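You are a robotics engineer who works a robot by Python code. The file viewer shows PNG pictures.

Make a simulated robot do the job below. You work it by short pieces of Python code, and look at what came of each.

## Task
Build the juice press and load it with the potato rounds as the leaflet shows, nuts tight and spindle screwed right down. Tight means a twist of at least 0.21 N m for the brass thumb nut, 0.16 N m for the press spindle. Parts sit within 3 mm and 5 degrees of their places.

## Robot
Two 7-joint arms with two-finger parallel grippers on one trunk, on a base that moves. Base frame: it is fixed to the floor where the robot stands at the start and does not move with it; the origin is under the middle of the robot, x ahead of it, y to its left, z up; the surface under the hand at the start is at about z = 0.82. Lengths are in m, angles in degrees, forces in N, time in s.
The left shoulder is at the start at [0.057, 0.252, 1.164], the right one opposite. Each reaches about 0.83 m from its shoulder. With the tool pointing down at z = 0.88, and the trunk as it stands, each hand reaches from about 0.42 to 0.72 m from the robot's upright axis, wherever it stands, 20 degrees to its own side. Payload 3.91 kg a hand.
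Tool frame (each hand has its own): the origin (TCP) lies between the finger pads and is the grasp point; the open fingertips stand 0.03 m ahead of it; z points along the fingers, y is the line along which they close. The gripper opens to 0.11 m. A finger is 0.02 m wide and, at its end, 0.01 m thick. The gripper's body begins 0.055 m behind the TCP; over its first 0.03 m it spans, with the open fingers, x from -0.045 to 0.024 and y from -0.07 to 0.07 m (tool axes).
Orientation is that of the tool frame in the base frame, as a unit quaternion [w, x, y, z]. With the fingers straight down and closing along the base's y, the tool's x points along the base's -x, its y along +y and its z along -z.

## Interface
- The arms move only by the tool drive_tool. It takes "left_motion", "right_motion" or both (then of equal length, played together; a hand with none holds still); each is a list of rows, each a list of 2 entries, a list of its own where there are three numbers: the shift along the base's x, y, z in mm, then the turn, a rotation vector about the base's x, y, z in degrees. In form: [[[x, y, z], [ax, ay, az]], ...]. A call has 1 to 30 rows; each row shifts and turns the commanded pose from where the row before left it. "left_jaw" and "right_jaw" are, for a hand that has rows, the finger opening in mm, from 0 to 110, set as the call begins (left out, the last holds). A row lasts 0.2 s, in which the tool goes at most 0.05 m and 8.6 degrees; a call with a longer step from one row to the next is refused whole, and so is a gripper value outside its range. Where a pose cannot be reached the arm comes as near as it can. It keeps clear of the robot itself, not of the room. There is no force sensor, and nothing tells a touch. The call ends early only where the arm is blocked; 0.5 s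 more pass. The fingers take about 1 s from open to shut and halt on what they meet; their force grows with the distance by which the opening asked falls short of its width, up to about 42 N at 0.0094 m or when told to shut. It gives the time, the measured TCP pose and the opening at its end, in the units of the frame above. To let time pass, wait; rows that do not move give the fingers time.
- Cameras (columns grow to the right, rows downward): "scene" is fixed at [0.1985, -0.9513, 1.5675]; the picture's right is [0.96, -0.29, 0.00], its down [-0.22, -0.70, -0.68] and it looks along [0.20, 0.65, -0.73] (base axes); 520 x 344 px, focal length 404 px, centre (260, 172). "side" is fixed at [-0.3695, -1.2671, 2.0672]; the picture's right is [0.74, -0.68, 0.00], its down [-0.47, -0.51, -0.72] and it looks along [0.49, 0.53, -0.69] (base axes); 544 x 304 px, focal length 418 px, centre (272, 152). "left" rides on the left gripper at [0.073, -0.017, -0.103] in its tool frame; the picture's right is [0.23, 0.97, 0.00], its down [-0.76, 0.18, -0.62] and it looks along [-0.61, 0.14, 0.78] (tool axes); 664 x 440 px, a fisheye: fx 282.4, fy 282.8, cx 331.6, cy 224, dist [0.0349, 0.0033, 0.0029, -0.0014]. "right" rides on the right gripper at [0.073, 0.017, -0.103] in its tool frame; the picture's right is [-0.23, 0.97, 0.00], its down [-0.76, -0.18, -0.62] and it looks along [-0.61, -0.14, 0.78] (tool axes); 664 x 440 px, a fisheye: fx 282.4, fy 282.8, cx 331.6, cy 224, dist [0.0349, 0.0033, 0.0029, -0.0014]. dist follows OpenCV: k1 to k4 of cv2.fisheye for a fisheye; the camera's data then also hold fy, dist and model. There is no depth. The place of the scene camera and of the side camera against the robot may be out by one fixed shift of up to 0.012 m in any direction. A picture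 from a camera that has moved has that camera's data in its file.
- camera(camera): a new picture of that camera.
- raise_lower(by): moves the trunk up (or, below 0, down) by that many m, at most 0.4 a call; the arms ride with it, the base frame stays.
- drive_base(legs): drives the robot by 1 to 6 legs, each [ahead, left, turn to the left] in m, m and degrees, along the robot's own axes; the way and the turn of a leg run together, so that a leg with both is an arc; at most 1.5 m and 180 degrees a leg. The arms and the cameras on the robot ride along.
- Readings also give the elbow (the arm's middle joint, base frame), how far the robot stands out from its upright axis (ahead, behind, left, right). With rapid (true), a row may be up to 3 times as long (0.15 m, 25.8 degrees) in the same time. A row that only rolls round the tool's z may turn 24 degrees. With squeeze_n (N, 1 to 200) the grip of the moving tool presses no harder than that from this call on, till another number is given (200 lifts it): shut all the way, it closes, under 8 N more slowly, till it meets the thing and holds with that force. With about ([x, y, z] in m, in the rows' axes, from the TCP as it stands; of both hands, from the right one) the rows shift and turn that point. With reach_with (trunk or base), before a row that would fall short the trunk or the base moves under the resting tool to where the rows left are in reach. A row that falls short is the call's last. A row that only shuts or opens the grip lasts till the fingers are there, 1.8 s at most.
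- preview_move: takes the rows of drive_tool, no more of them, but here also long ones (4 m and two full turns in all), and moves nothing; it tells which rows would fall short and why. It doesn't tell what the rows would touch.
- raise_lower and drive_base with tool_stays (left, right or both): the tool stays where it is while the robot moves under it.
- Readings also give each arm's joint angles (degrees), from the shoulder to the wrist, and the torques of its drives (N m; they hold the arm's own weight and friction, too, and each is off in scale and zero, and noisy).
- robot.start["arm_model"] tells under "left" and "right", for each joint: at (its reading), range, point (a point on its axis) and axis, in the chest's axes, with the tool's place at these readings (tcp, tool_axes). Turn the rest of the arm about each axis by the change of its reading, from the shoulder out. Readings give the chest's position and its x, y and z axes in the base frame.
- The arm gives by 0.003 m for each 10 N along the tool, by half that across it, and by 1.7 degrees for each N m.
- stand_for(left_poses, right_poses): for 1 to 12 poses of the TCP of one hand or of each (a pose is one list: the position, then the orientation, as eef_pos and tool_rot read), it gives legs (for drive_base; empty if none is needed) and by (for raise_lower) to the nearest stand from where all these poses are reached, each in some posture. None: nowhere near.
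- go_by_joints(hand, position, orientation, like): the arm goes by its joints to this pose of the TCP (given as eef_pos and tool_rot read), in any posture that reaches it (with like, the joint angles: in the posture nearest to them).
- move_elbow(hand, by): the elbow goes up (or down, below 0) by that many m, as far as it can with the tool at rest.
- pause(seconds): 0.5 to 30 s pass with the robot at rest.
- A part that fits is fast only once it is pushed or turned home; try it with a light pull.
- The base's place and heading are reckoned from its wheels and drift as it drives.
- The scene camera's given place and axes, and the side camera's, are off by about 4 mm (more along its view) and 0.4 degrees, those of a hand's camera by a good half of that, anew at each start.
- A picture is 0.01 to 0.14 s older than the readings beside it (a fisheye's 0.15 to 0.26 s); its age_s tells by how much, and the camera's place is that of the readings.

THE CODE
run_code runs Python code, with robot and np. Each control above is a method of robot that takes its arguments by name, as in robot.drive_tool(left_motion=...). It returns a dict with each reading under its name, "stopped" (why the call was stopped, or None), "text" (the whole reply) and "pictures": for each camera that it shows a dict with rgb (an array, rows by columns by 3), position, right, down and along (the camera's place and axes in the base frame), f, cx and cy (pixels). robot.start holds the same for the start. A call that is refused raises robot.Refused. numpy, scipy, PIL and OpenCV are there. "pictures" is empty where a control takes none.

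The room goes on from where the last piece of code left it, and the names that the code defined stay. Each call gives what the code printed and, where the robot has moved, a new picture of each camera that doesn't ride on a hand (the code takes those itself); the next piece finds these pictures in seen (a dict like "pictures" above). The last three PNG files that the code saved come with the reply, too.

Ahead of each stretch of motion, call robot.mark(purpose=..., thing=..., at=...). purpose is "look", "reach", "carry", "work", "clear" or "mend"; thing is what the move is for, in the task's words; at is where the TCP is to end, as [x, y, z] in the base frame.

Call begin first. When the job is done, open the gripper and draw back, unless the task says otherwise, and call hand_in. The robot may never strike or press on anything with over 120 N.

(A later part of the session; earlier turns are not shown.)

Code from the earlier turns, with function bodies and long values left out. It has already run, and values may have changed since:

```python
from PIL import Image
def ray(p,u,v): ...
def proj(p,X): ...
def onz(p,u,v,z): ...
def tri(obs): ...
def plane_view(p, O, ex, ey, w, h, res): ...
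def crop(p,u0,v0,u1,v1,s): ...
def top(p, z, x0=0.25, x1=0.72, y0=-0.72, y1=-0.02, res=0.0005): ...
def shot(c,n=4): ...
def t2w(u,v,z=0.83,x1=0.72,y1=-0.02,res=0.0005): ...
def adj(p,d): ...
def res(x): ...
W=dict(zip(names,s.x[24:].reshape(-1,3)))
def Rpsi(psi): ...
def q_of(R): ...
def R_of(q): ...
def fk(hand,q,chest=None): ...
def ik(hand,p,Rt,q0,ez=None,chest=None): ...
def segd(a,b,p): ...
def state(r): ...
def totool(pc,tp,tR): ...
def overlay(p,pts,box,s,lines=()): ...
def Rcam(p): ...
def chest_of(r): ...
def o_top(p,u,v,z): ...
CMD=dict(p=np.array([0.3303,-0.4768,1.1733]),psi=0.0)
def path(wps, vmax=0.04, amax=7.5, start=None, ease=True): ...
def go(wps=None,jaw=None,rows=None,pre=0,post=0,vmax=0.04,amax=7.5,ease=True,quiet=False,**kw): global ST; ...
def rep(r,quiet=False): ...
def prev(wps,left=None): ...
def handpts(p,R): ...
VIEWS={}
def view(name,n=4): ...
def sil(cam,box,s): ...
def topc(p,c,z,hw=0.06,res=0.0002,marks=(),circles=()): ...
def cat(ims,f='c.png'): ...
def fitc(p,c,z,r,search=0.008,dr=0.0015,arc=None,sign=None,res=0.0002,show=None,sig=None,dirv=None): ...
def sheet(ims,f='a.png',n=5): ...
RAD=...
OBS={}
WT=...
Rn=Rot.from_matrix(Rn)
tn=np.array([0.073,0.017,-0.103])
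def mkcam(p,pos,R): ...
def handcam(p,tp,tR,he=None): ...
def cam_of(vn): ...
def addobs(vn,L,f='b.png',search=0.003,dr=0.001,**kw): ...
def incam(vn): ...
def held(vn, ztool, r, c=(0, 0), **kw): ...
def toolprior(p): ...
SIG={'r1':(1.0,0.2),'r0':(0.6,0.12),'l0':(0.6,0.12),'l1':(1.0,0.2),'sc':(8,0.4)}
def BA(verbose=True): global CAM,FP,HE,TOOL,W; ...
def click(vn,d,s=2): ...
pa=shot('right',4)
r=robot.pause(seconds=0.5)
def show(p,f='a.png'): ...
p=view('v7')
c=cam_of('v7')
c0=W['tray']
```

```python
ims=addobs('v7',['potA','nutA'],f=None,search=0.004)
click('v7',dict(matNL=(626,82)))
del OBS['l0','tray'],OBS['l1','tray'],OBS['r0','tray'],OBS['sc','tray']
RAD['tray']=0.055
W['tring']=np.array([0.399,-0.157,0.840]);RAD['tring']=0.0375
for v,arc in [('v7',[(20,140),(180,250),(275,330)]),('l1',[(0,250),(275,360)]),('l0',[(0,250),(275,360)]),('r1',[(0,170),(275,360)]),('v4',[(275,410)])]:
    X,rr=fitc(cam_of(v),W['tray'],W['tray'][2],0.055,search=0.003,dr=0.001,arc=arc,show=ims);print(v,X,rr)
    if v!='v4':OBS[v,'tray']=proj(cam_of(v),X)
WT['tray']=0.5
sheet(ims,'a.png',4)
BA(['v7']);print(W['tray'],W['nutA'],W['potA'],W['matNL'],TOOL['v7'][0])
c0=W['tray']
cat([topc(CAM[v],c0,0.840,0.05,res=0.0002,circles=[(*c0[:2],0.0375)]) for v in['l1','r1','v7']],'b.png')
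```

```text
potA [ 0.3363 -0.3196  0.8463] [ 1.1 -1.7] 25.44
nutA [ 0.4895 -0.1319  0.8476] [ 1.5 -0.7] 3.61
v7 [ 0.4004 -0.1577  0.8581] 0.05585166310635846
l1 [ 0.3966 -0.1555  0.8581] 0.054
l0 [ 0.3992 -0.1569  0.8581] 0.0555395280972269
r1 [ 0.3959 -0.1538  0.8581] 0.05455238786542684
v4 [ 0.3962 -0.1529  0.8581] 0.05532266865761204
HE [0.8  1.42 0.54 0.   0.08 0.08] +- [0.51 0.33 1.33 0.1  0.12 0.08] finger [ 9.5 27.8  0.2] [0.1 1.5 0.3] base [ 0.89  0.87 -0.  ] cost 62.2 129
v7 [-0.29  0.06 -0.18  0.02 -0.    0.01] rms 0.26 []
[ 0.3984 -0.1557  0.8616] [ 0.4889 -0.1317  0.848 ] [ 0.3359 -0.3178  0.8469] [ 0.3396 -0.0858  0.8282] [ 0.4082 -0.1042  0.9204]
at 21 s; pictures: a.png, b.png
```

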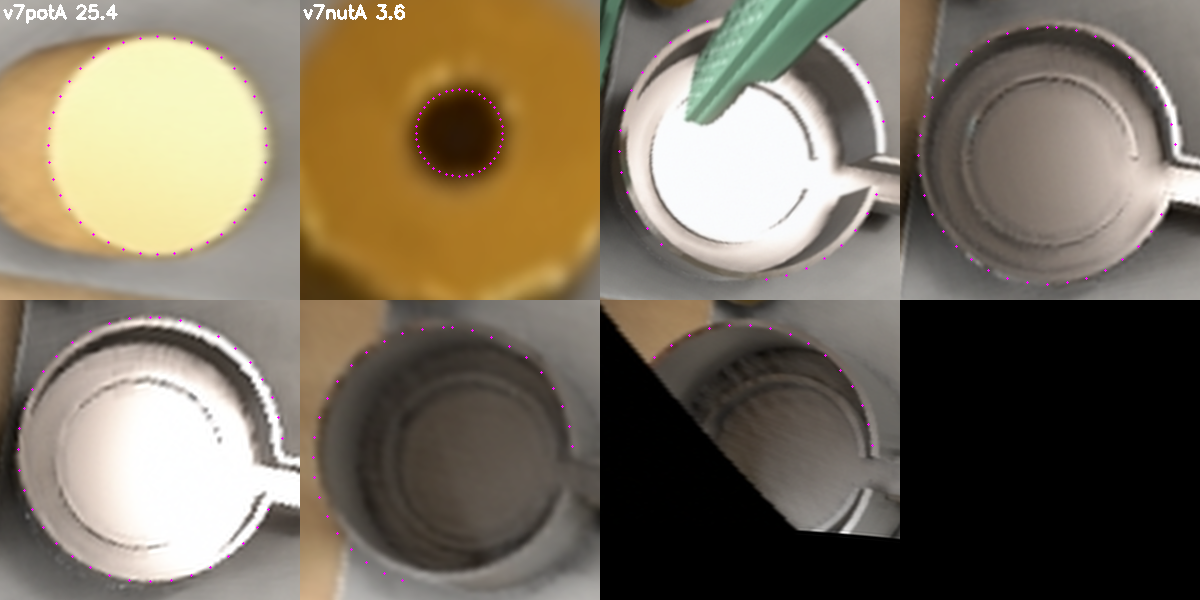

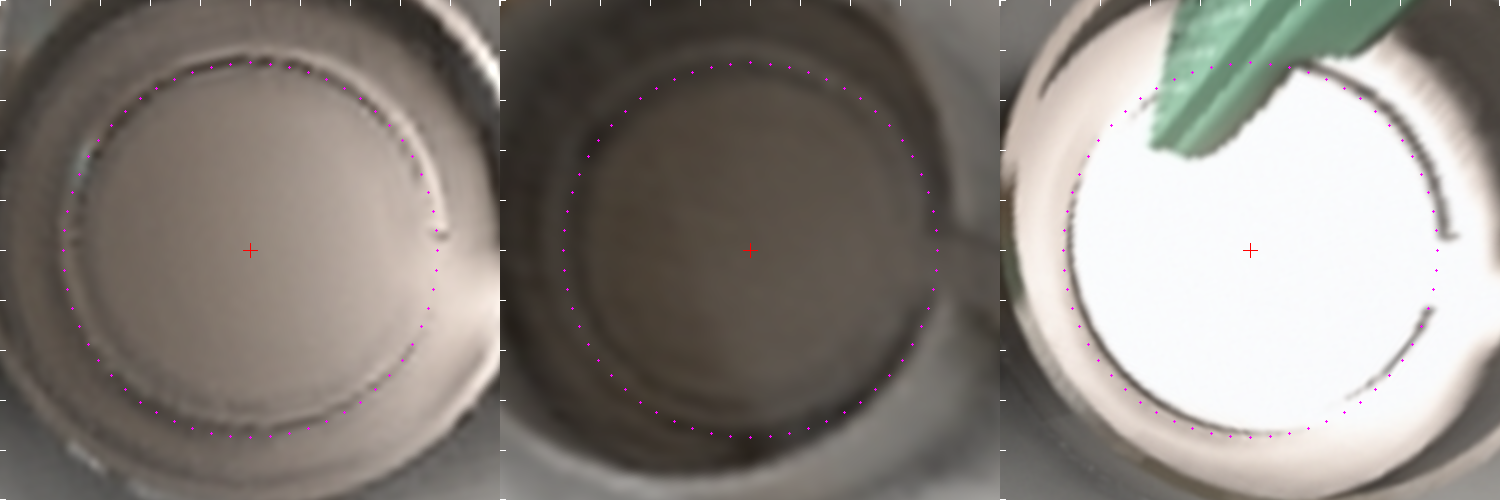

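```python
go([(0.4094,-0.1042,0.872,-10.8)],jaw=14,vmax=0.02,squeeze_n=200)
go(rows=[[[0,0,0],[0,0,0]]],jaw=0)
p=view('v8');show(p)
c=cam_of('v8');c0=W['tray'];print(toolprior(p)[0])
cat([topc(c,c0,0.860,0.1,res=0.0002,circles=[(0.399,-0.1565,0.055)])],'b.png')
```

```text
t 22.9 cmd [ 0.4094 -0.1042  0.872 ] -10.8 err mm [-0.7  0.5  3.1] deg [-0.4 -0.2  0. ] open 0.0146 
  q [105.2, 16.6, -97.2, 107.5, -101.3, 83.7, -77.1] tq [14.32, -1.35, 5.47, 0.71, -0.49, -0.49, -0.18] elb [0.3907, -0.412, 1.1067] chest [0.0484, -0.0896, 1.171]
t 23.4 cmd [ 0.4094 -0.1042  0.872 ] -10.8 err mm [-0.9  0.2  3.2] deg [ 0.2 -0.2  0. ] open 0.0034 
  q [105.1, 16.9, -97.1, 107.9, -101.6, 83.4, -77.0] tq [13.92, -0.44, 5.5, 1.16, -0.41, -0.7, -0.11] elb [0.3907, -0.4084, 1.1088] chest [0.0484, -0.0896, 1.171]
[ 0.4078 -0.1044  0.8742]
at 23 s; pictures: scene, side, a.png, b.png
```

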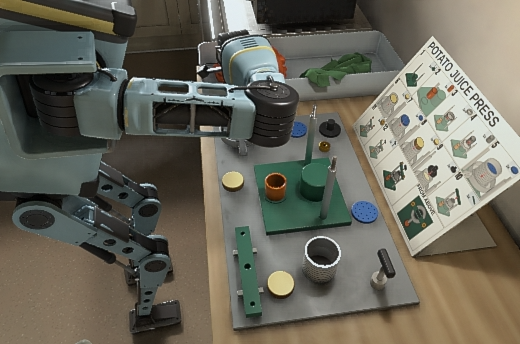

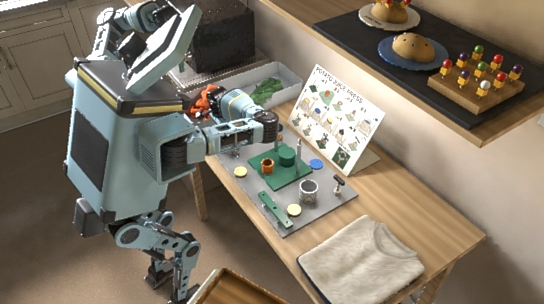

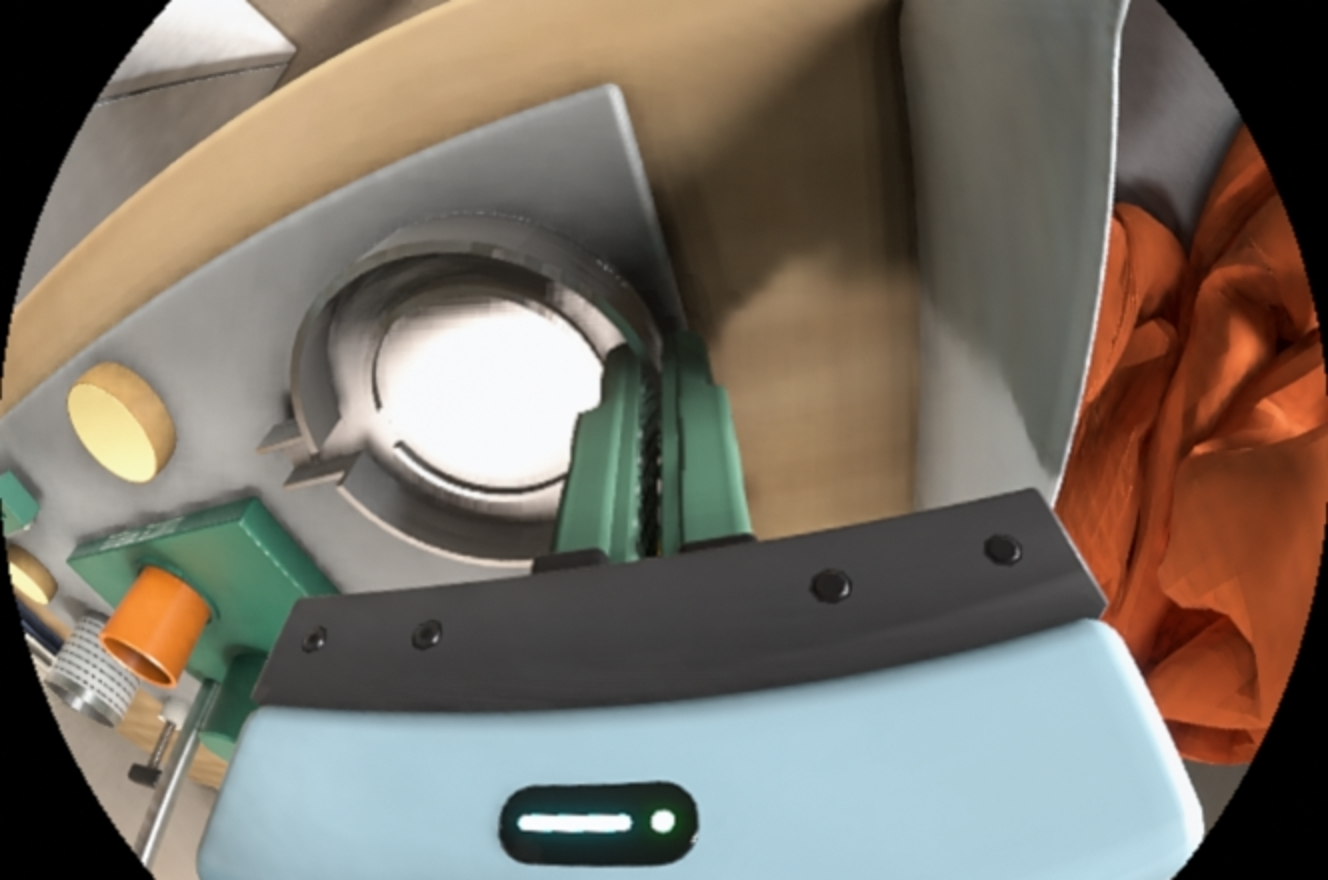

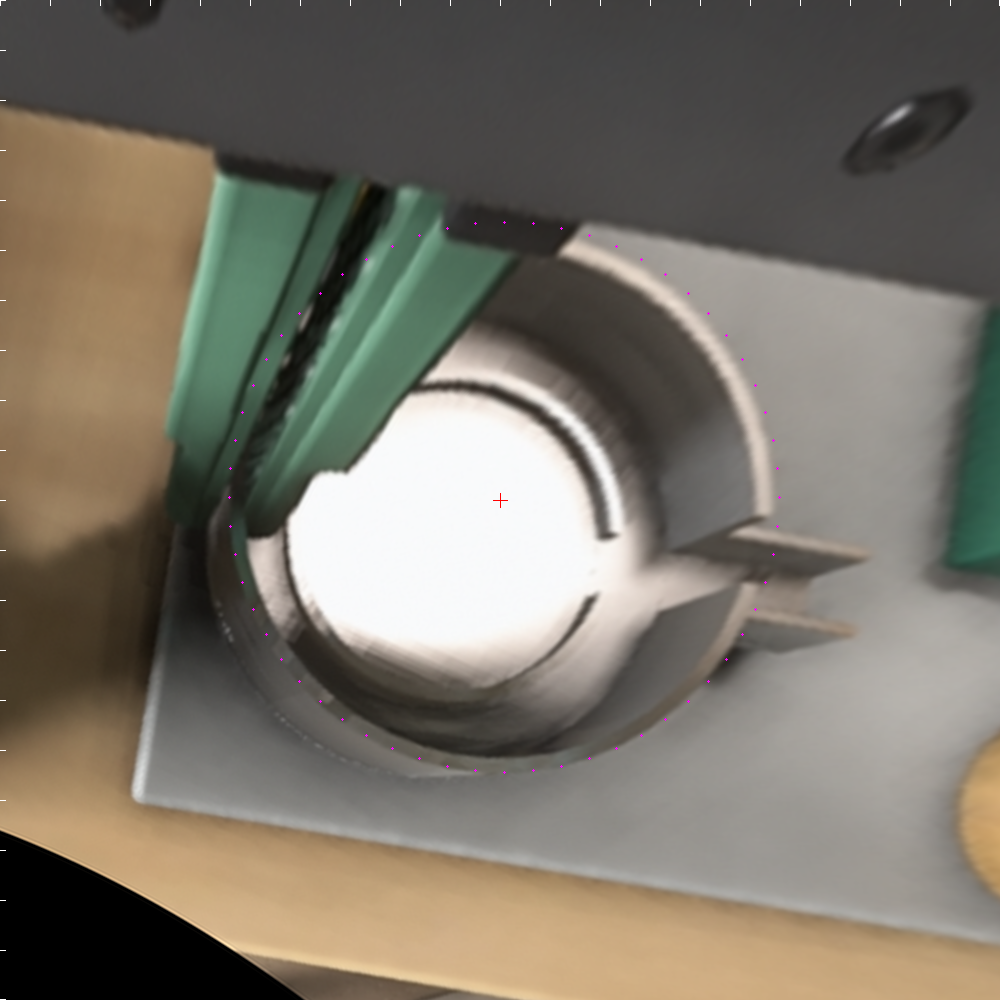

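```python
robot.mark(purpose="carry",thing="juice tray",at=[0.561,-0.4136,0.94])
go([(0.4094,-0.1042,0.92,-10.8),(0.425,-0.14,1.04,-22),(0.49,-0.28,1.10,-60),(0.5608,-0.4136,1.10,-99.1)],post=2)
p=view('v9');show(p)
for i,vn in enumerate(['v8','v9']):
    q=handcam(VIEWS[vn],np.zeros(3),Rpsi(0))
    Image.fromarray(topc(q,(0,-0.0535),-0.016,0.1,res=0.0002,circles=[(0,-0.0535,0.055)])).save('bc'[i]+'.png')
```

```text
t 27.1 cmd [ 0.5608 -0.4136  1.1   ] -99.1 err mm [ 0.1 -0.1  0.7] deg [-0.  -0.5 -0.1] open 0.0036 
  q [124.8, 48.5, -84.4, 85.0, -84.3, 103.8, -43.3] tq [19.53, -2.31, 8.5, -0.51, -0.14, -0.07, -0.12] elb [0.3079, -0.5733, 1.2105] chest [0.0499, -0.0898, 1.1717]
at 27 s; pictures: scene, side, a.png, b.png, c.png
```

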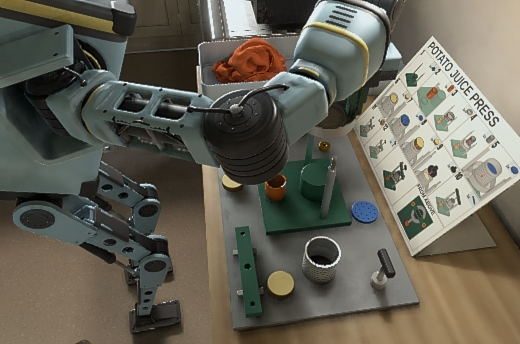

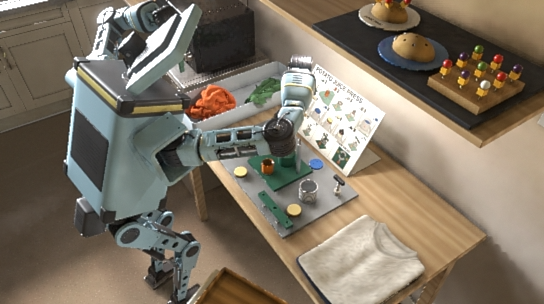

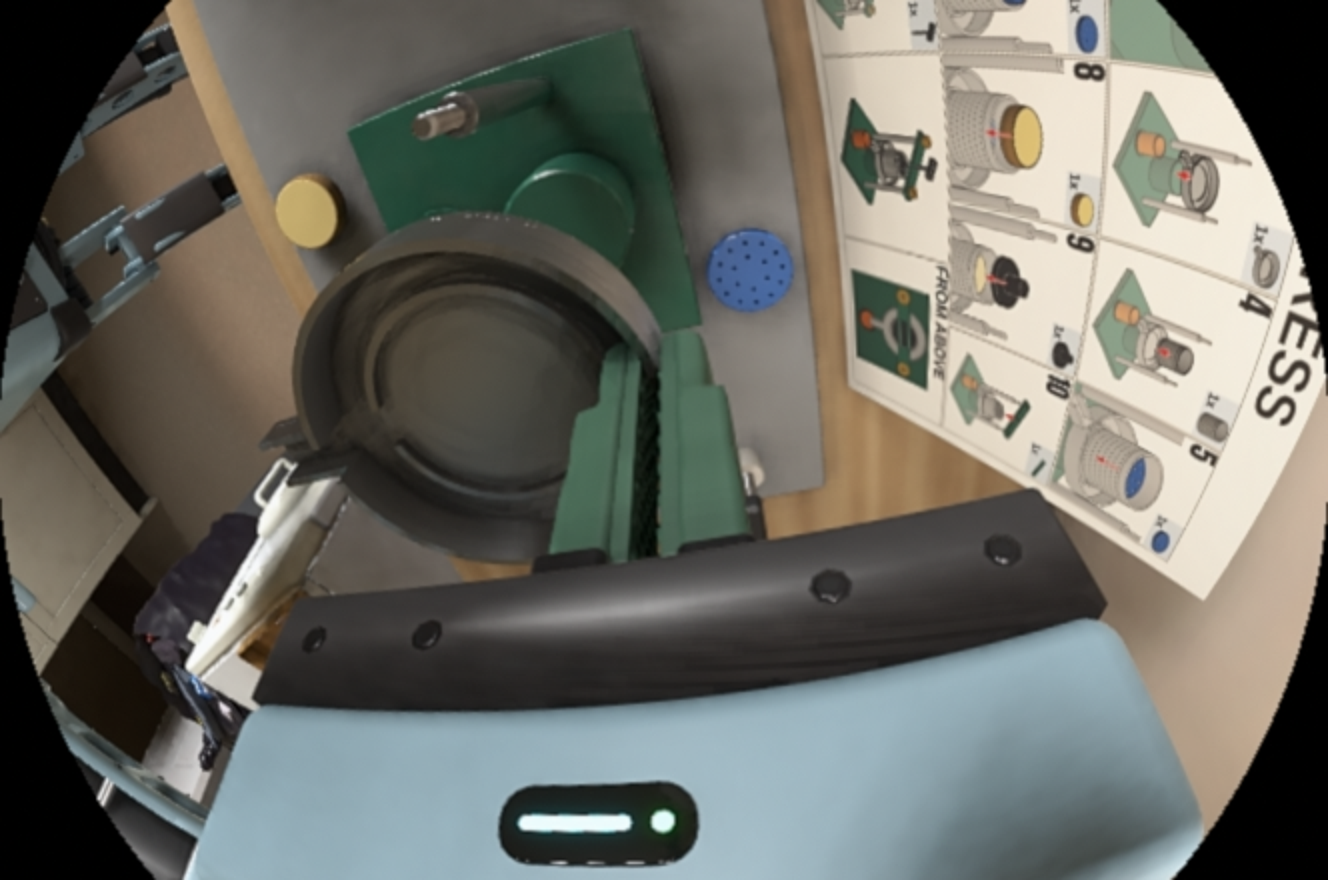

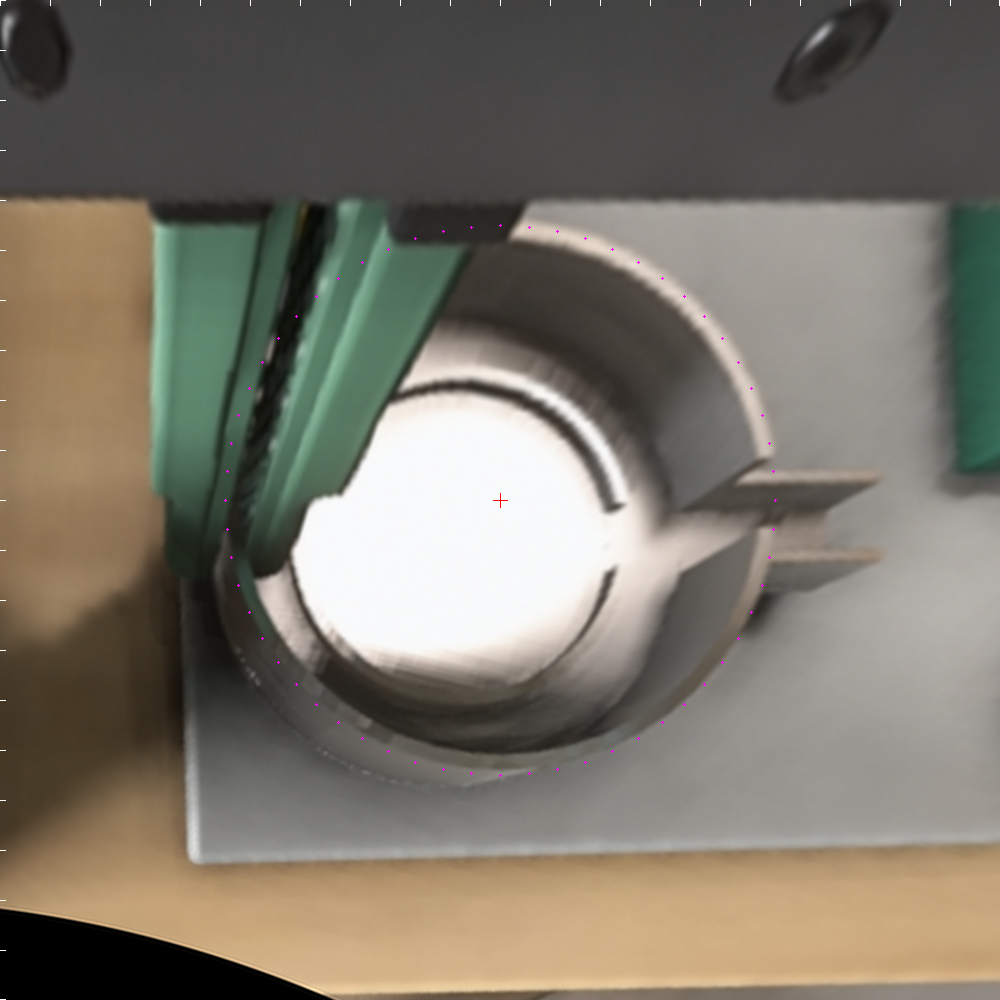

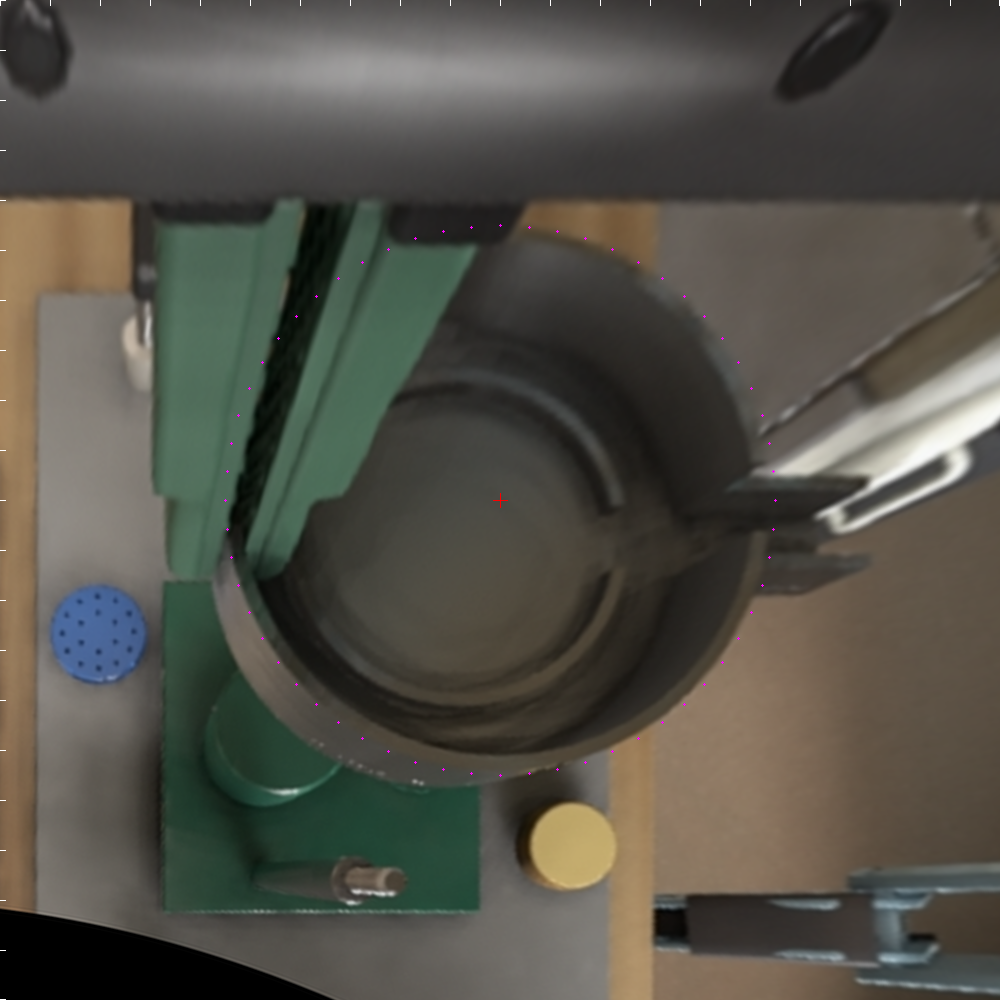

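```python
ims=addobs('v9',['potA','discB'],f=None,search=0.003)
X,rr=fitc(cam_of('v9'),W['ped'],W['ped'][2],0.035,search=0.003,dr=0.001,arc=[(-50,140)],show=ims);print(X,rr)
cat([topc(cam_of('v9'),W[n],W[n][2],0.02,res=0.0001) for n in['bNL','bFL','sh1']],'b.png')
sheet(ims,'a.png',3)
Image.fromarray(np.rot90(np.array(crop(VIEWS['v9'],400,0,664,300,5)))).save('c.png')
print(W['ped'],W['sh1'],W['sh2'],W['tip1'],W['tip2'])
```

```text
potA [ 0.3354 -0.3199  0.8469] [-0.5 -2.1] 25.55
discB [ 0.5961 -0.4951  0.8388] [ 0.2 -2.4] 29.57
[ 0.5086 -0.4081  0.9005] 0.035903707882721854
[ 0.5086 -0.4054  0.9005] [ 0.5212 -0.3293  1.0021] [ 0.4979 -0.4831  0.9998] [ 0.5229 -0.3246  1.0307] [ 0.4974 -0.4836  1.0344]
at 27 s; pictures: b.png, a.png, c.png
```

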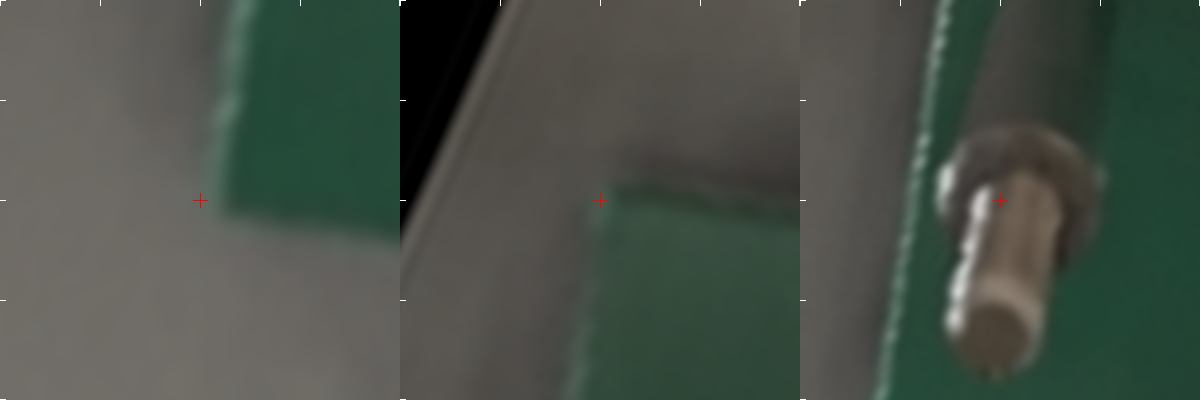

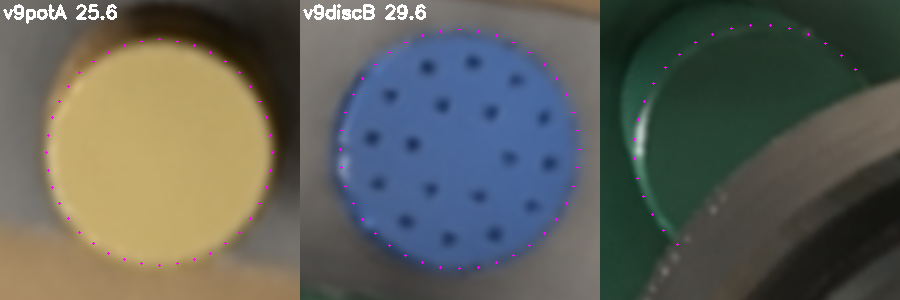

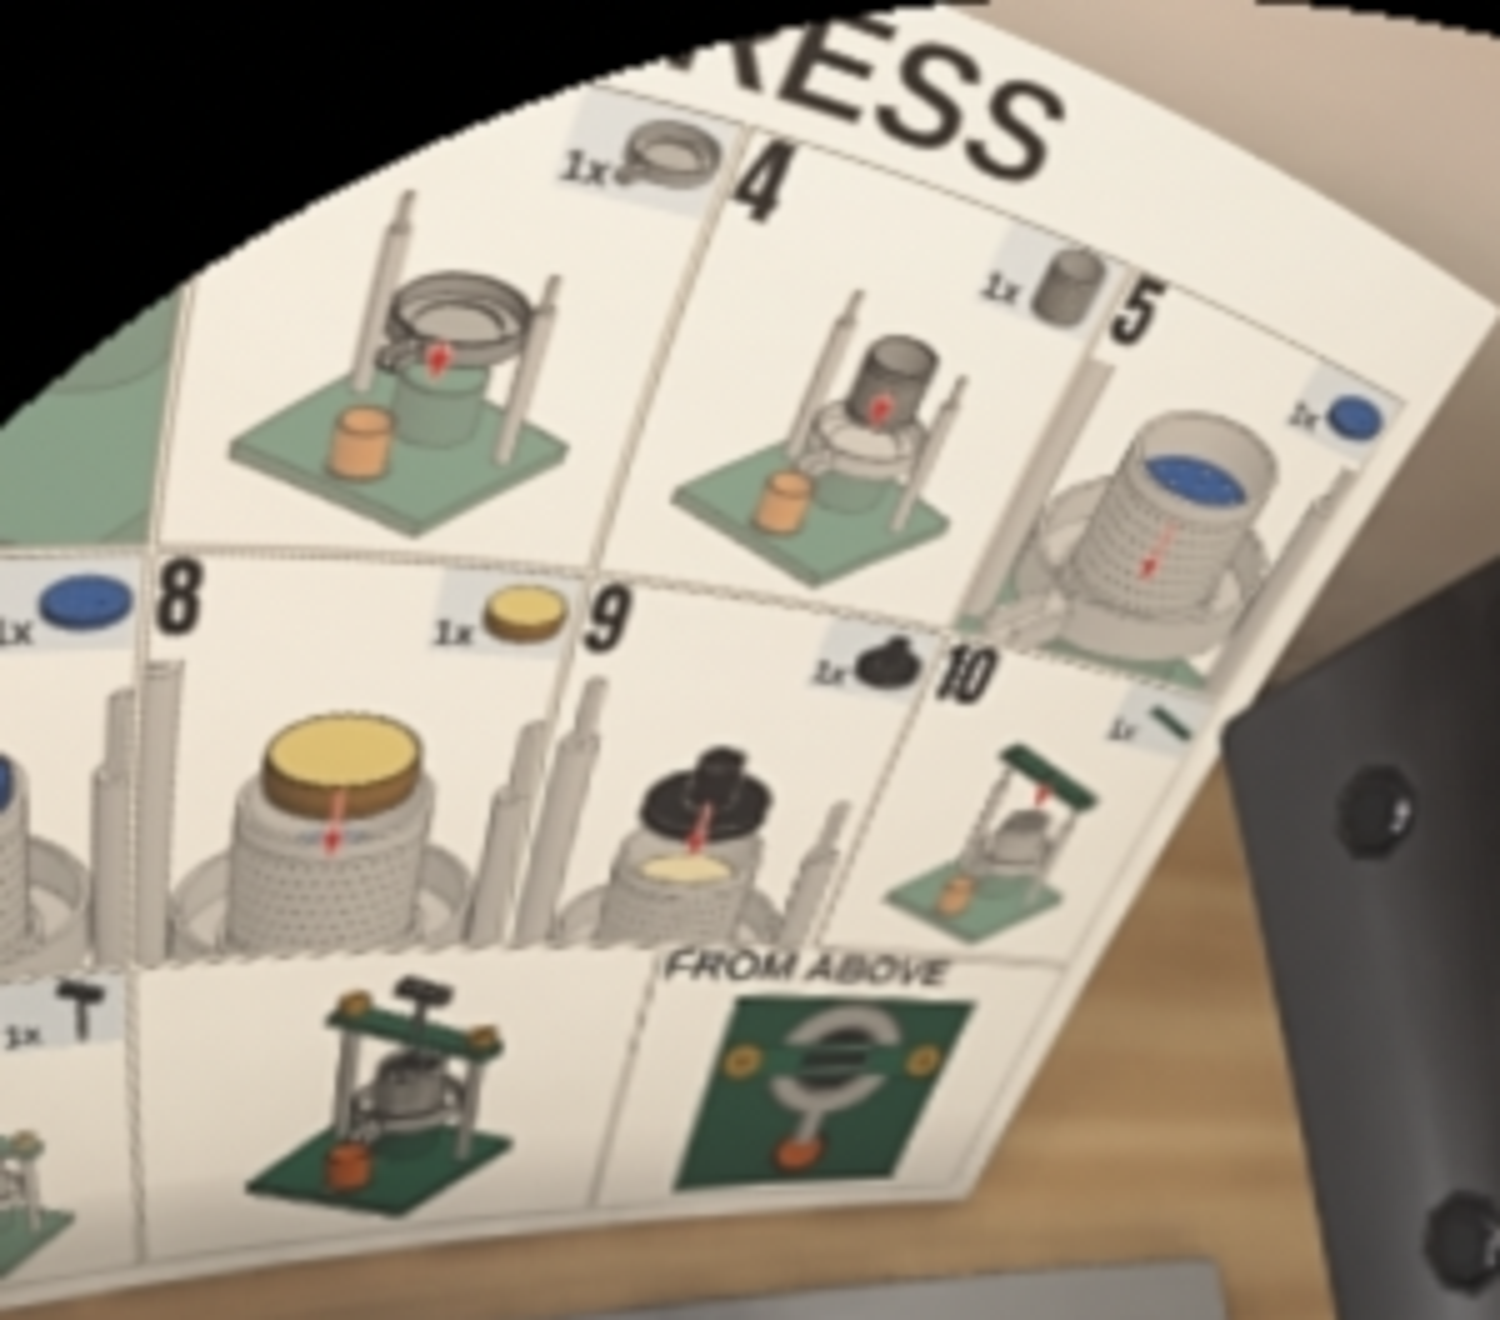

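```python
def ctop(vn,c,z,hw,res,uv,n=None):
    X=np.array([c[0]+hw-uv[1]*res,c[1]+hw-uv[0]*res,z]);o=proj(cam_of(vn),X)
    if n:OBS[vn,n]=o
    return X
for n,uv,m in [('bNL',(217,212),'bNL'),('bFL',(210,188),'bFL'),('sh1',(220,200),'sh1'),('sh1',(195,340),'tip1')]:
    ctop('v9',W[n],W[n][2],0.02,0.0001,uv,m);WT['v9',m]=0.4
OBS['v9','ped']=proj(cam_of('v9'),X);WT['v9','ped']=0.6
BA(['v9','v7','v6','v3'])
for n in ['ped','sh1','sh2','tip1','tip2','ring','bNL','bNR','bFL','bFR']:print(n,W[n])
print((W['sh1']+W['sh2'])/2,TOOL['v9'][0]-CMD['p'])
```

```text
HE [0.7  1.52 0.62 0.02 0.18 0.11] +- [0.47 0.31 1.32 0.09 0.1  0.08] finger [ 9.5 28.2  0.3] [0.1 1.4 0.2] base [ 1.05  0.62 -0.  ] cost 68.5 136
v3 [-0.16 -0.29  0.02  0.01  0.    0.05] rms 0.29 []
v6 [ 0.24 -0.35  0.25 -0.   -0.01 -0.08] rms 0.09 []
v7 [-0.23 -0.03 -0.08  0.01 -0.    0.01] rms 0.27 []
v9 [-0.04  0.59 -0.25  0.06 -0.01 -0.03] rms 0.24 []
ped [ 0.5086 -0.4059  0.9001]
sh1 [ 0.5213 -0.3303  1.0018]
sh2 [ 0.4978 -0.4835  0.9996]
tip1 [ 0.5209 -0.3307  1.0348]
tip2 [ 0.4975 -0.484   1.0341]
ring [ 0.4176 -0.392   0.8484]
bNL [ 0.3972 -0.2889  0.8473]
bNR [ 0.366  -0.4836  0.8458]
bFL [ 0.5832 -0.3187  0.8452]
bFR [ 0.5522 -0.5138  0.8447]
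[ 0.5096 -0.4069  1.0007] [ 0.0003 -0.0017  0.0005]
at 27 s; pictures: none, as the robot has not moved
```

```python
AX=np.array([0.509,-0.4066,0])
go([(0.5618,-0.4138,1.05,-99.1),(0.5618,-0.4138,0.953,-99.1)],vmax=0.035,post=2)
p=view('v10');show(p)
print(toolprior(p)[0]-CMD['p'])
addobs('v10',['potA','discB'],f='b.png')
```

```text
t 28.8 cmd [ 0.5618 -0.4138  0.953 ] -99.1 err mm [-0.2 -0.6 -0.7] deg [ 0.2  0.1 -0.1] open 0.0036 
  q [112.1, 50.5, -91.0, 88.4, -91.0, 87.5, -42.9] tq [19.48, -0.43, 9.16, -0.03, -0.05, 0.03, -0.08] elb [0.3038, -0.5794, 1.1572] chest [0.0481, -0.0894, 1.1732]
[ 0.0004  0.0003 -0.0019]
potA [ 0.3369 -0.3162  0.8468] [1.2 1.9] 25.78
discB [ 0.5954 -0.4911  0.8383] [-0.5  2.2] 29.32
at 29 s; pictures: scene, side, a.png, b.png
```

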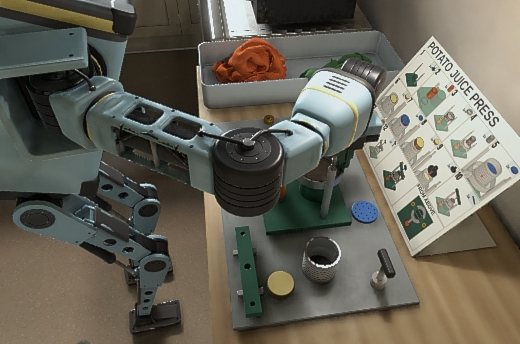

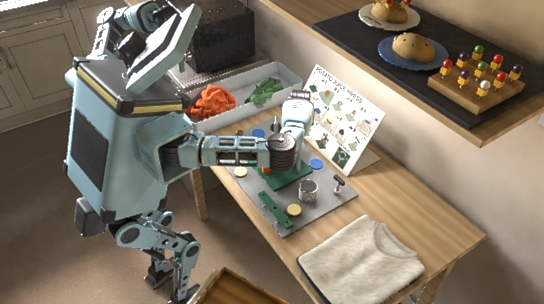

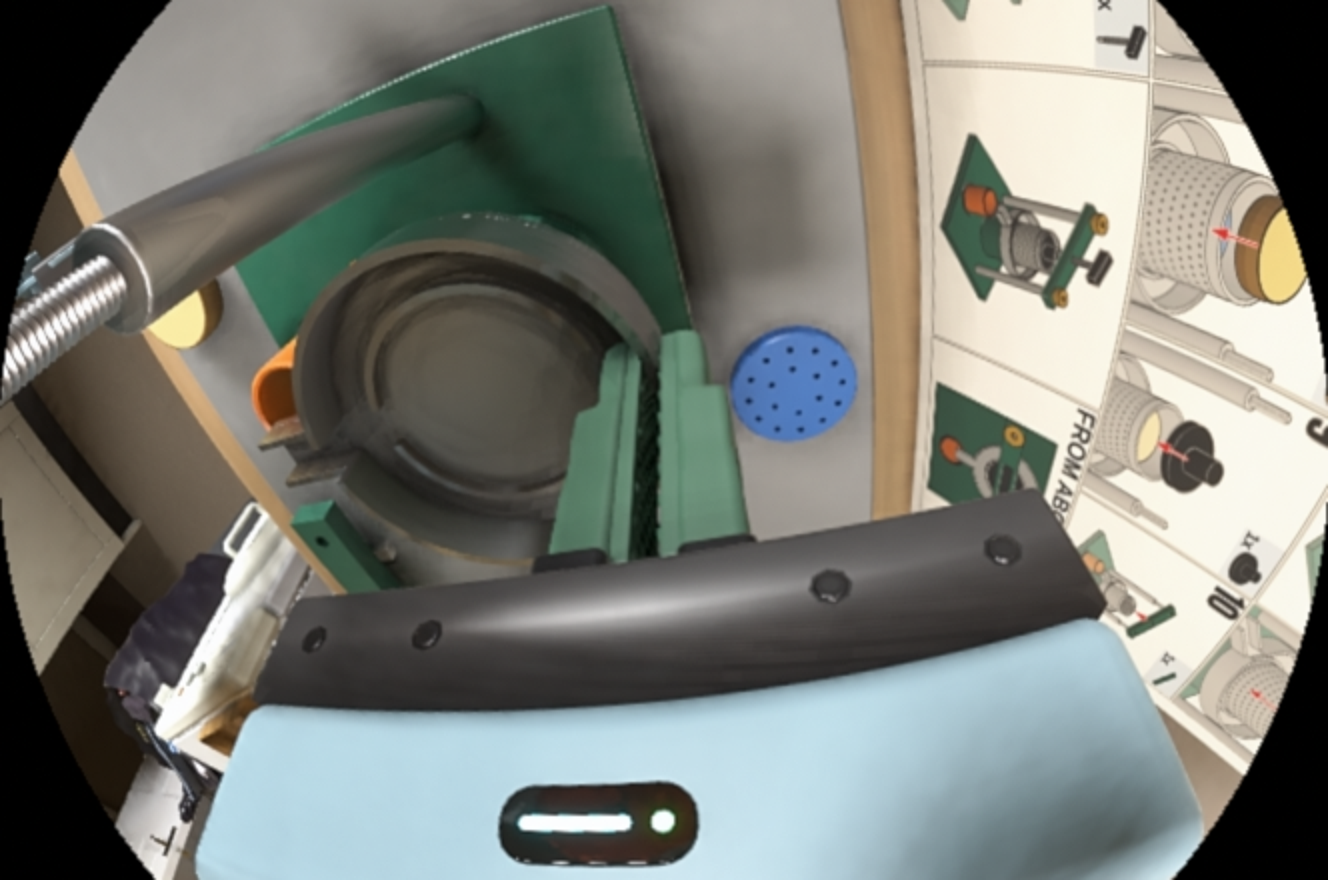

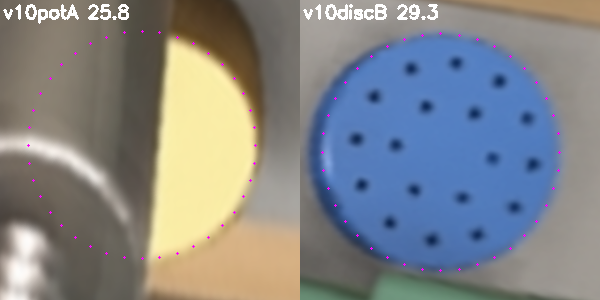

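```python
ims=[]
X,rr=fitc(cam_of('v10'),W['sh1'],W['sh1'][2],0.008,search=0.003,dr=0.0005,arc=[(-100,120)],show=ims,res=0.0001);print(X,rr);OBS['v10','sh1']=proj(cam_of('v10'),X);WT['v10','sh1']=1.0
X,rr=fitc(cam_of('v9'),W['sh1'],W['sh1'][2],0.008,search=0.003,dr=0.0005,arc=[(-120,120)],show=ims,res=0.0001);print(X,rr);OBS['v9','sh1']=proj(cam_of('v9'),X)
ims+=addobs('v10',['h1'],f=None)
click('v10',dict(bFL=(611,5)));WT['v10','potA']=0.6
def toolprior(p):
    Rt=Rcam(p)*Rn.inv();pt=p['position']-Rt.apply(tn)
    if 'cmd' in p and not p.get('contact'):
        pm,Rm=p['meas'];pt=0.5*pt+0.25*pm+0.25*p['cmd'][0]
    return pt,Rt
VIEWS['v8']['contact']=True
for v in ['v3','v6','v7','v9','v10']:SIG[v]=(0.6,0.1)
BA(['v9','v7','v6','v3','v10'])
for n in ['ped','sh1','sh2','tip1','tip2','ring','bNL','bNR','bFL','bFR']:print(n,W[n])
for v in ['v3','v6','v7','v9','v10']:print(v,np.round((TOOL[v][0]-VIEWS[v]['cmd'][0])*1000,1),np.round(np.degrees((TOOL[v][1]*Rpsi(VIEWS[v]['cmd'][1]).inv()).as_rotvec()),2))
sheet(ims,'b.png',3)
tp,tR=TOOL['v10'];print('tray centre',tp+tR.apply([-0.0007,-0.0535,0.04]))
crop(shot('scene',4),260,140,380,240,8).save('c.png')
```

```text
[ 0.5207 -0.3291  1.0018] 0.0075
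[ 0.521  -0.33    1.0018] 0.008275553138287478
h1 [ 0.3163 -0.476   0.8553] [1.1 2. ] 3.68
HE [1.06 1.39 0.76 0.   0.03 0.04] +- [0.48 0.32 1.32 0.09 0.1  0.09] finger [ 9.5 28.2  0.3] [0.1 1.4 0.3] base [ 0.61  0.56 -0.  ] cost 65.4 141
v10 [ 0.3  -0.39  0.08 -0.09 -0.01  0.06] rms 0.26 []
v3 [-0.36  0.03  0.04  0.06  0.    0.02] rms 0.28 []
v6 [ 0.21 -0.26  0.04 -0.03  0.   -0.1 ] rms 0.08 []
v7 [-0.39  0.    0.01  0.02 -0.02  0.02] rms 0.25 []
v9 [-0.13  0.35 -0.37  0.07 -0.03 -0.05] rms 0.17 []
ped [ 0.5087 -0.4057  0.9004]
sh1 [ 0.5211 -0.3296  1.0027]
sh2 [ 0.4978 -0.4834  0.9999]
tip1 [ 0.5208 -0.3299  1.0347]
tip2 [ 0.4972 -0.4839  1.0346]
ring [ 0.4177 -0.3919  0.8486]
bNL [ 0.3973 -0.2888  0.8473]
bNR [ 0.3661 -0.4836  0.8461]
bFL [ 0.5833 -0.3182  0.8455]
bFR [ 0.5523 -0.5136  0.8452]
v3 [-0.4 -0.8  0. ] [-0.24  0.12  0.08]
v6 [-0.   0.1  0.5] [-0.06 -0.07  0.  ]
v7 [-1.1  0.3  0.5] [-0.16 -0.03  0.01]
v9 [ 0.1 -0.8  0.2] [-0.15 -0.44 -0.1 ]
v10 [ 0.5 -0.4 -1. ] [0.06 0.16 0.02]
tray centre [ 0.5092 -0.4064  0.9121]
at 29 s; pictures: b.png, c.png
```

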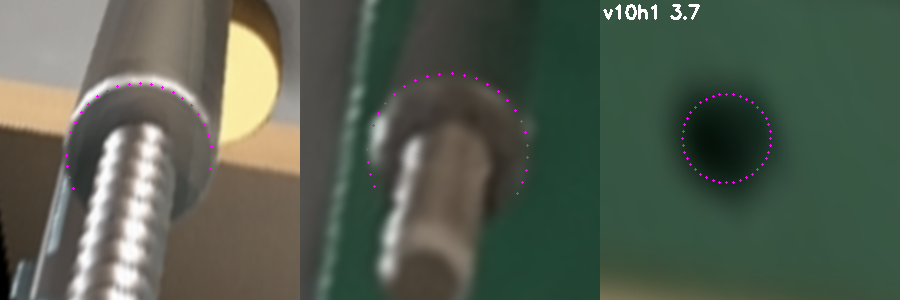

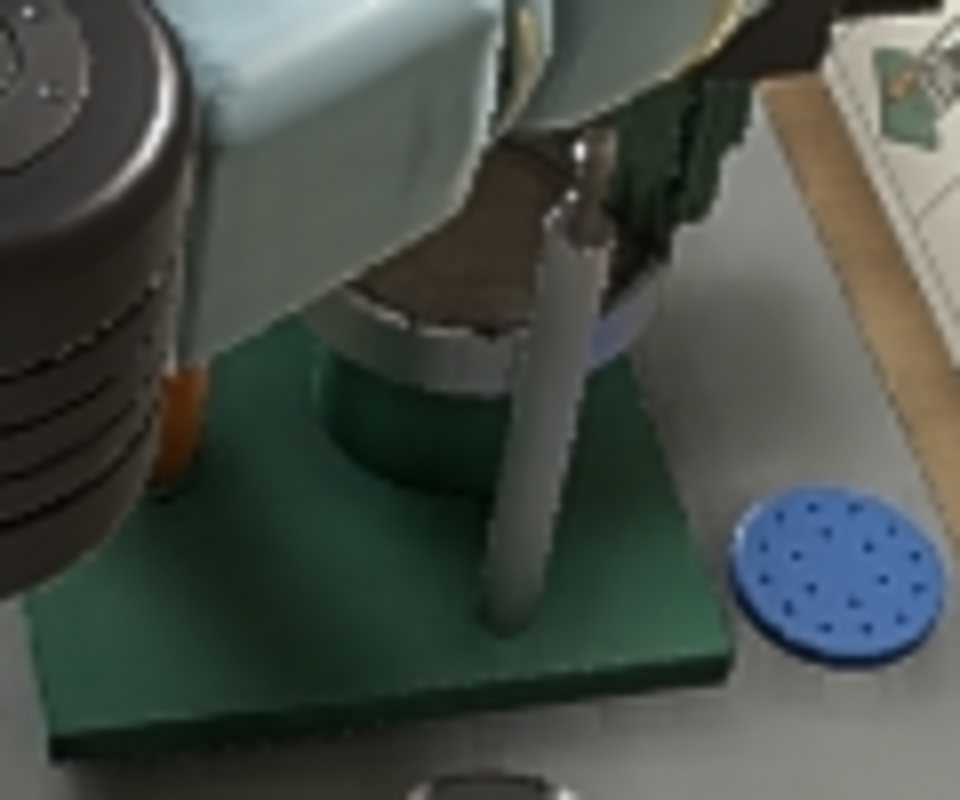

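```python
def camerr():
    q=robot.camera(camera='right')['pictures']['right'];Rt=Rcam(q)*Rn.inv();pt=q['position']-Rt.apply(tn)
    return np.round((pt-CMD['p'])*1000,1),np.round(np.degrees((Rt*Rpsi(CMD['psi']).inv()).as_rotvec()),2)
go([(0.5616,-0.4137,0.942,-99.1)],vmax=0.005,post=1);print(camerr())
p=view('v11')
def toolview(vn,c,z,hw,res,circles=()):
    return topc(handcam(VIEWS[vn],np.zeros(3),Rpsi(0)),c,z,hw,res=res,circles=circles)
cat([toolview(v,(0,-0.075),-0.016,0.07,0.0002,[(0.0007,-0.0535,0.055)]) for v in['v10','v11']],'a.png')
```

```text
t 30.1 cmd [ 0.5616 -0.4137  0.942 ] -99.1 err mm [-0.3 -0.7 -0.5] deg [ 0.2  0.1 -0.1] open 0.0036 
  q [111.0, 50.4, -91.2, 88.3, -91.6, 86.4, -42.9] tq [19.34, 0.6, 8.89, 0.33, -0.06, -0.01, -0.07] elb [0.3033, -0.5797, 1.1508] chest [0.0481, -0.0894, 1.1732]
(array([ 1.1, -1.4, -0.6]), array([ 0.12,  0.22, -0.05]))
at 30 s; pictures: scene, side, a.png
```

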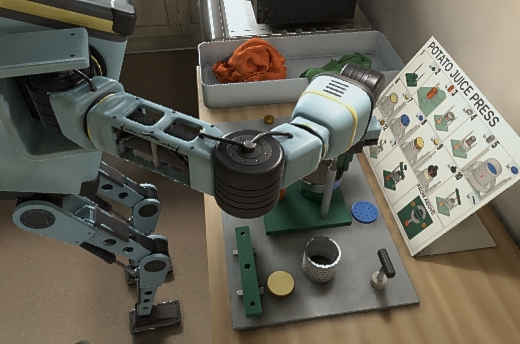

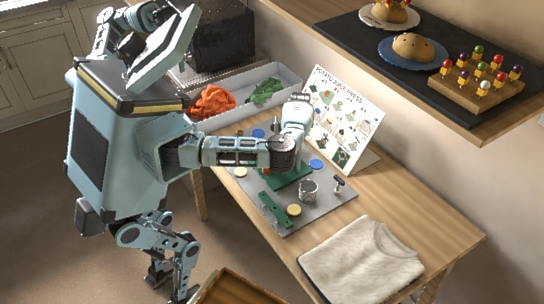

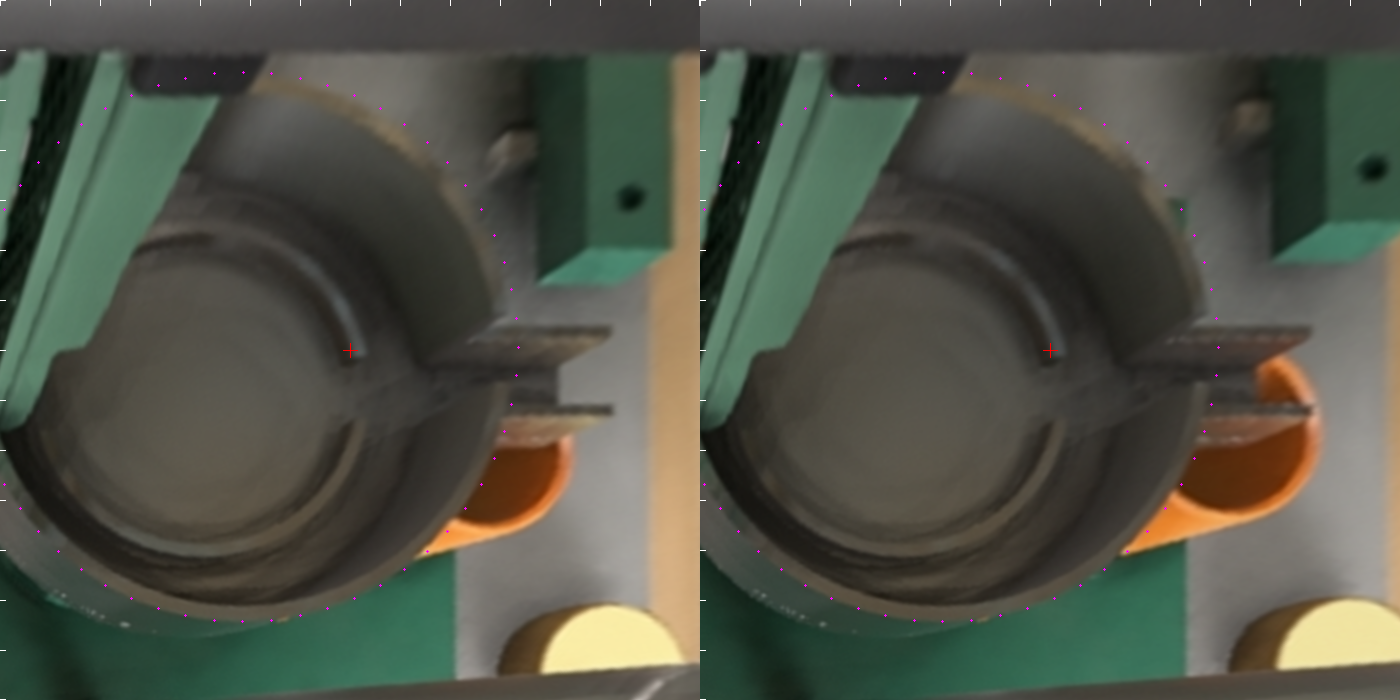

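```python
go([(0.5616,-0.4137,0.937,-99.1)],vmax=0.005,post=1);print(camerr())
p=view('v12')
cat([toolview(v,(0,-0.075),-0.016,0.07,0.0002,[(0.0007,-0.0535,0.055)]) for v in['v8','v12']],'a.png')
```

```text
t 30.5 cmd [ 0.5616 -0.4137  0.937 ] -99.1 err mm [1.1 0.2 3.8] deg [-0.1  0.5 -0.1] open 0.0036 
  q [110.8, 50.1, -91.3, 87.8, -91.6, 86.5, -43.1] tq [16.4, 0.01, 7.24, 0.49, -0.12, -0.61, -0.06] elb [0.3045, -0.5764, 1.1472] chest [0.0476, -0.0891, 1.1733]
(array([-0.2, -0.7,  0.8]), array([-0.18,  0.51, -0.09]))
at 31 s; pictures: scene, side, a.png
```

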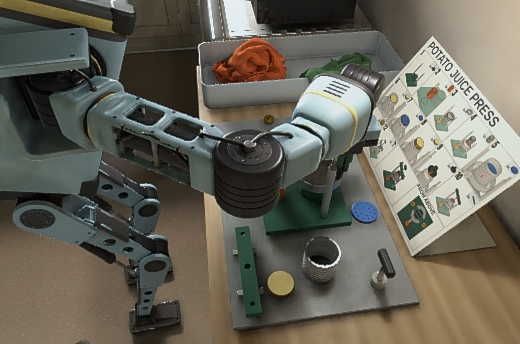

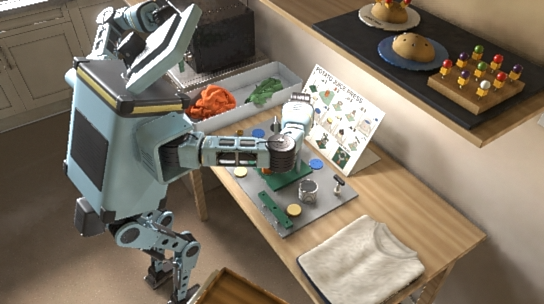

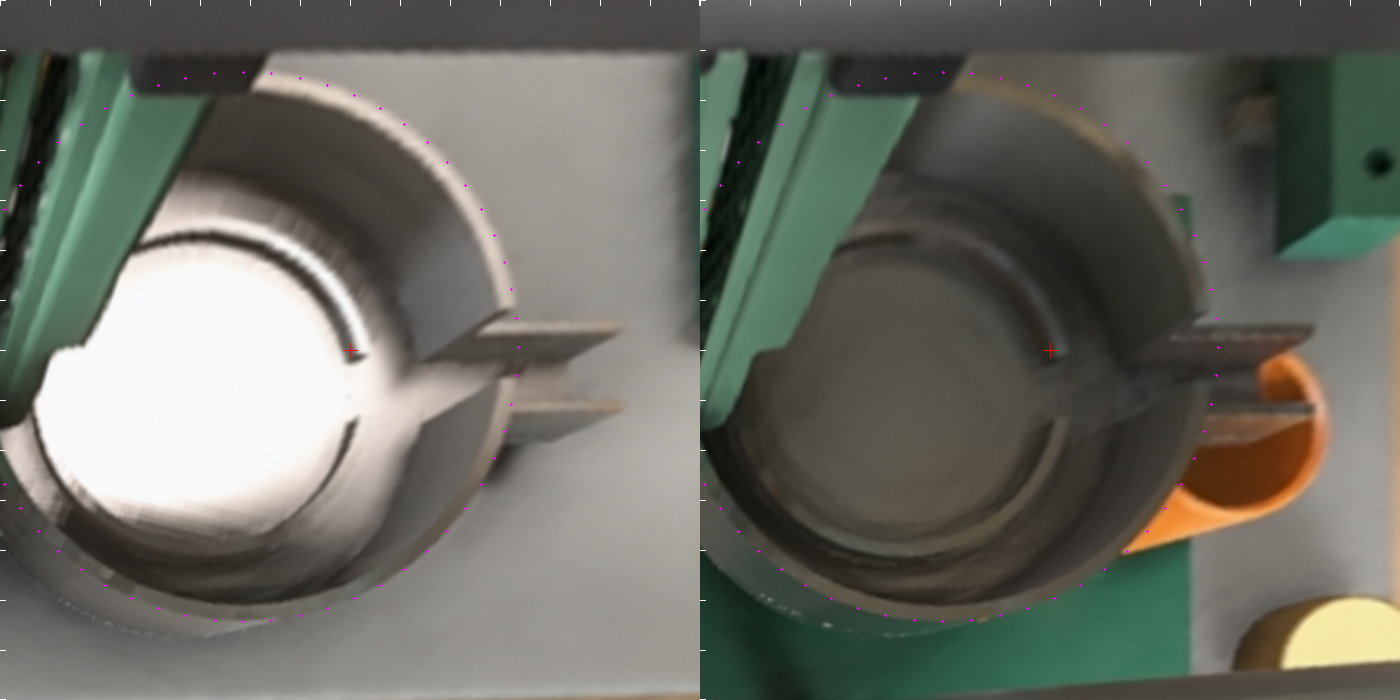

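```python
robot.mark(purpose="clear",thing="juice tray",at=[0.555,-0.418,1.0])
go([(0.5616,-0.4137,0.965,-99.1),(0.548,-0.425,1.02,-97)],jaw=12,pre=1,post=1,vmax=0.03)
p=view('v13');show(p)
addobs('v13',['potA','discB'],f=None)
cat([topc(cam_of('v13'),AX,0.925,0.11,res=0.0002,circles=[(*AX[:2],0.055)])],'b.png')
```

```text
t 32.5 cmd [ 0.548 -0.425  1.02 ] -97.0 err mm [ 0.1 -1.2 -0.5] deg [-0.1 -0.1 -0.4] open 0.0111 
  q [117.4, 53.4, -87.3, 91.4, -87.8, 95.5, -44.6] tq [17.2, -1.16, 7.79, -0.1, -0.19, -0.18, -0.04] elb [0.2883, -0.5918, 1.1824] chest [0.048, -0.0892, 1.1731]
potA [ 0.3345 -0.318   0.8467] [-1.3  0. ] 25.45
discB [ 0.5951 -0.4923  0.8388] [-0.7  0.5] 29.43
at 33 s; pictures: scene, side, a.png, b.png
```

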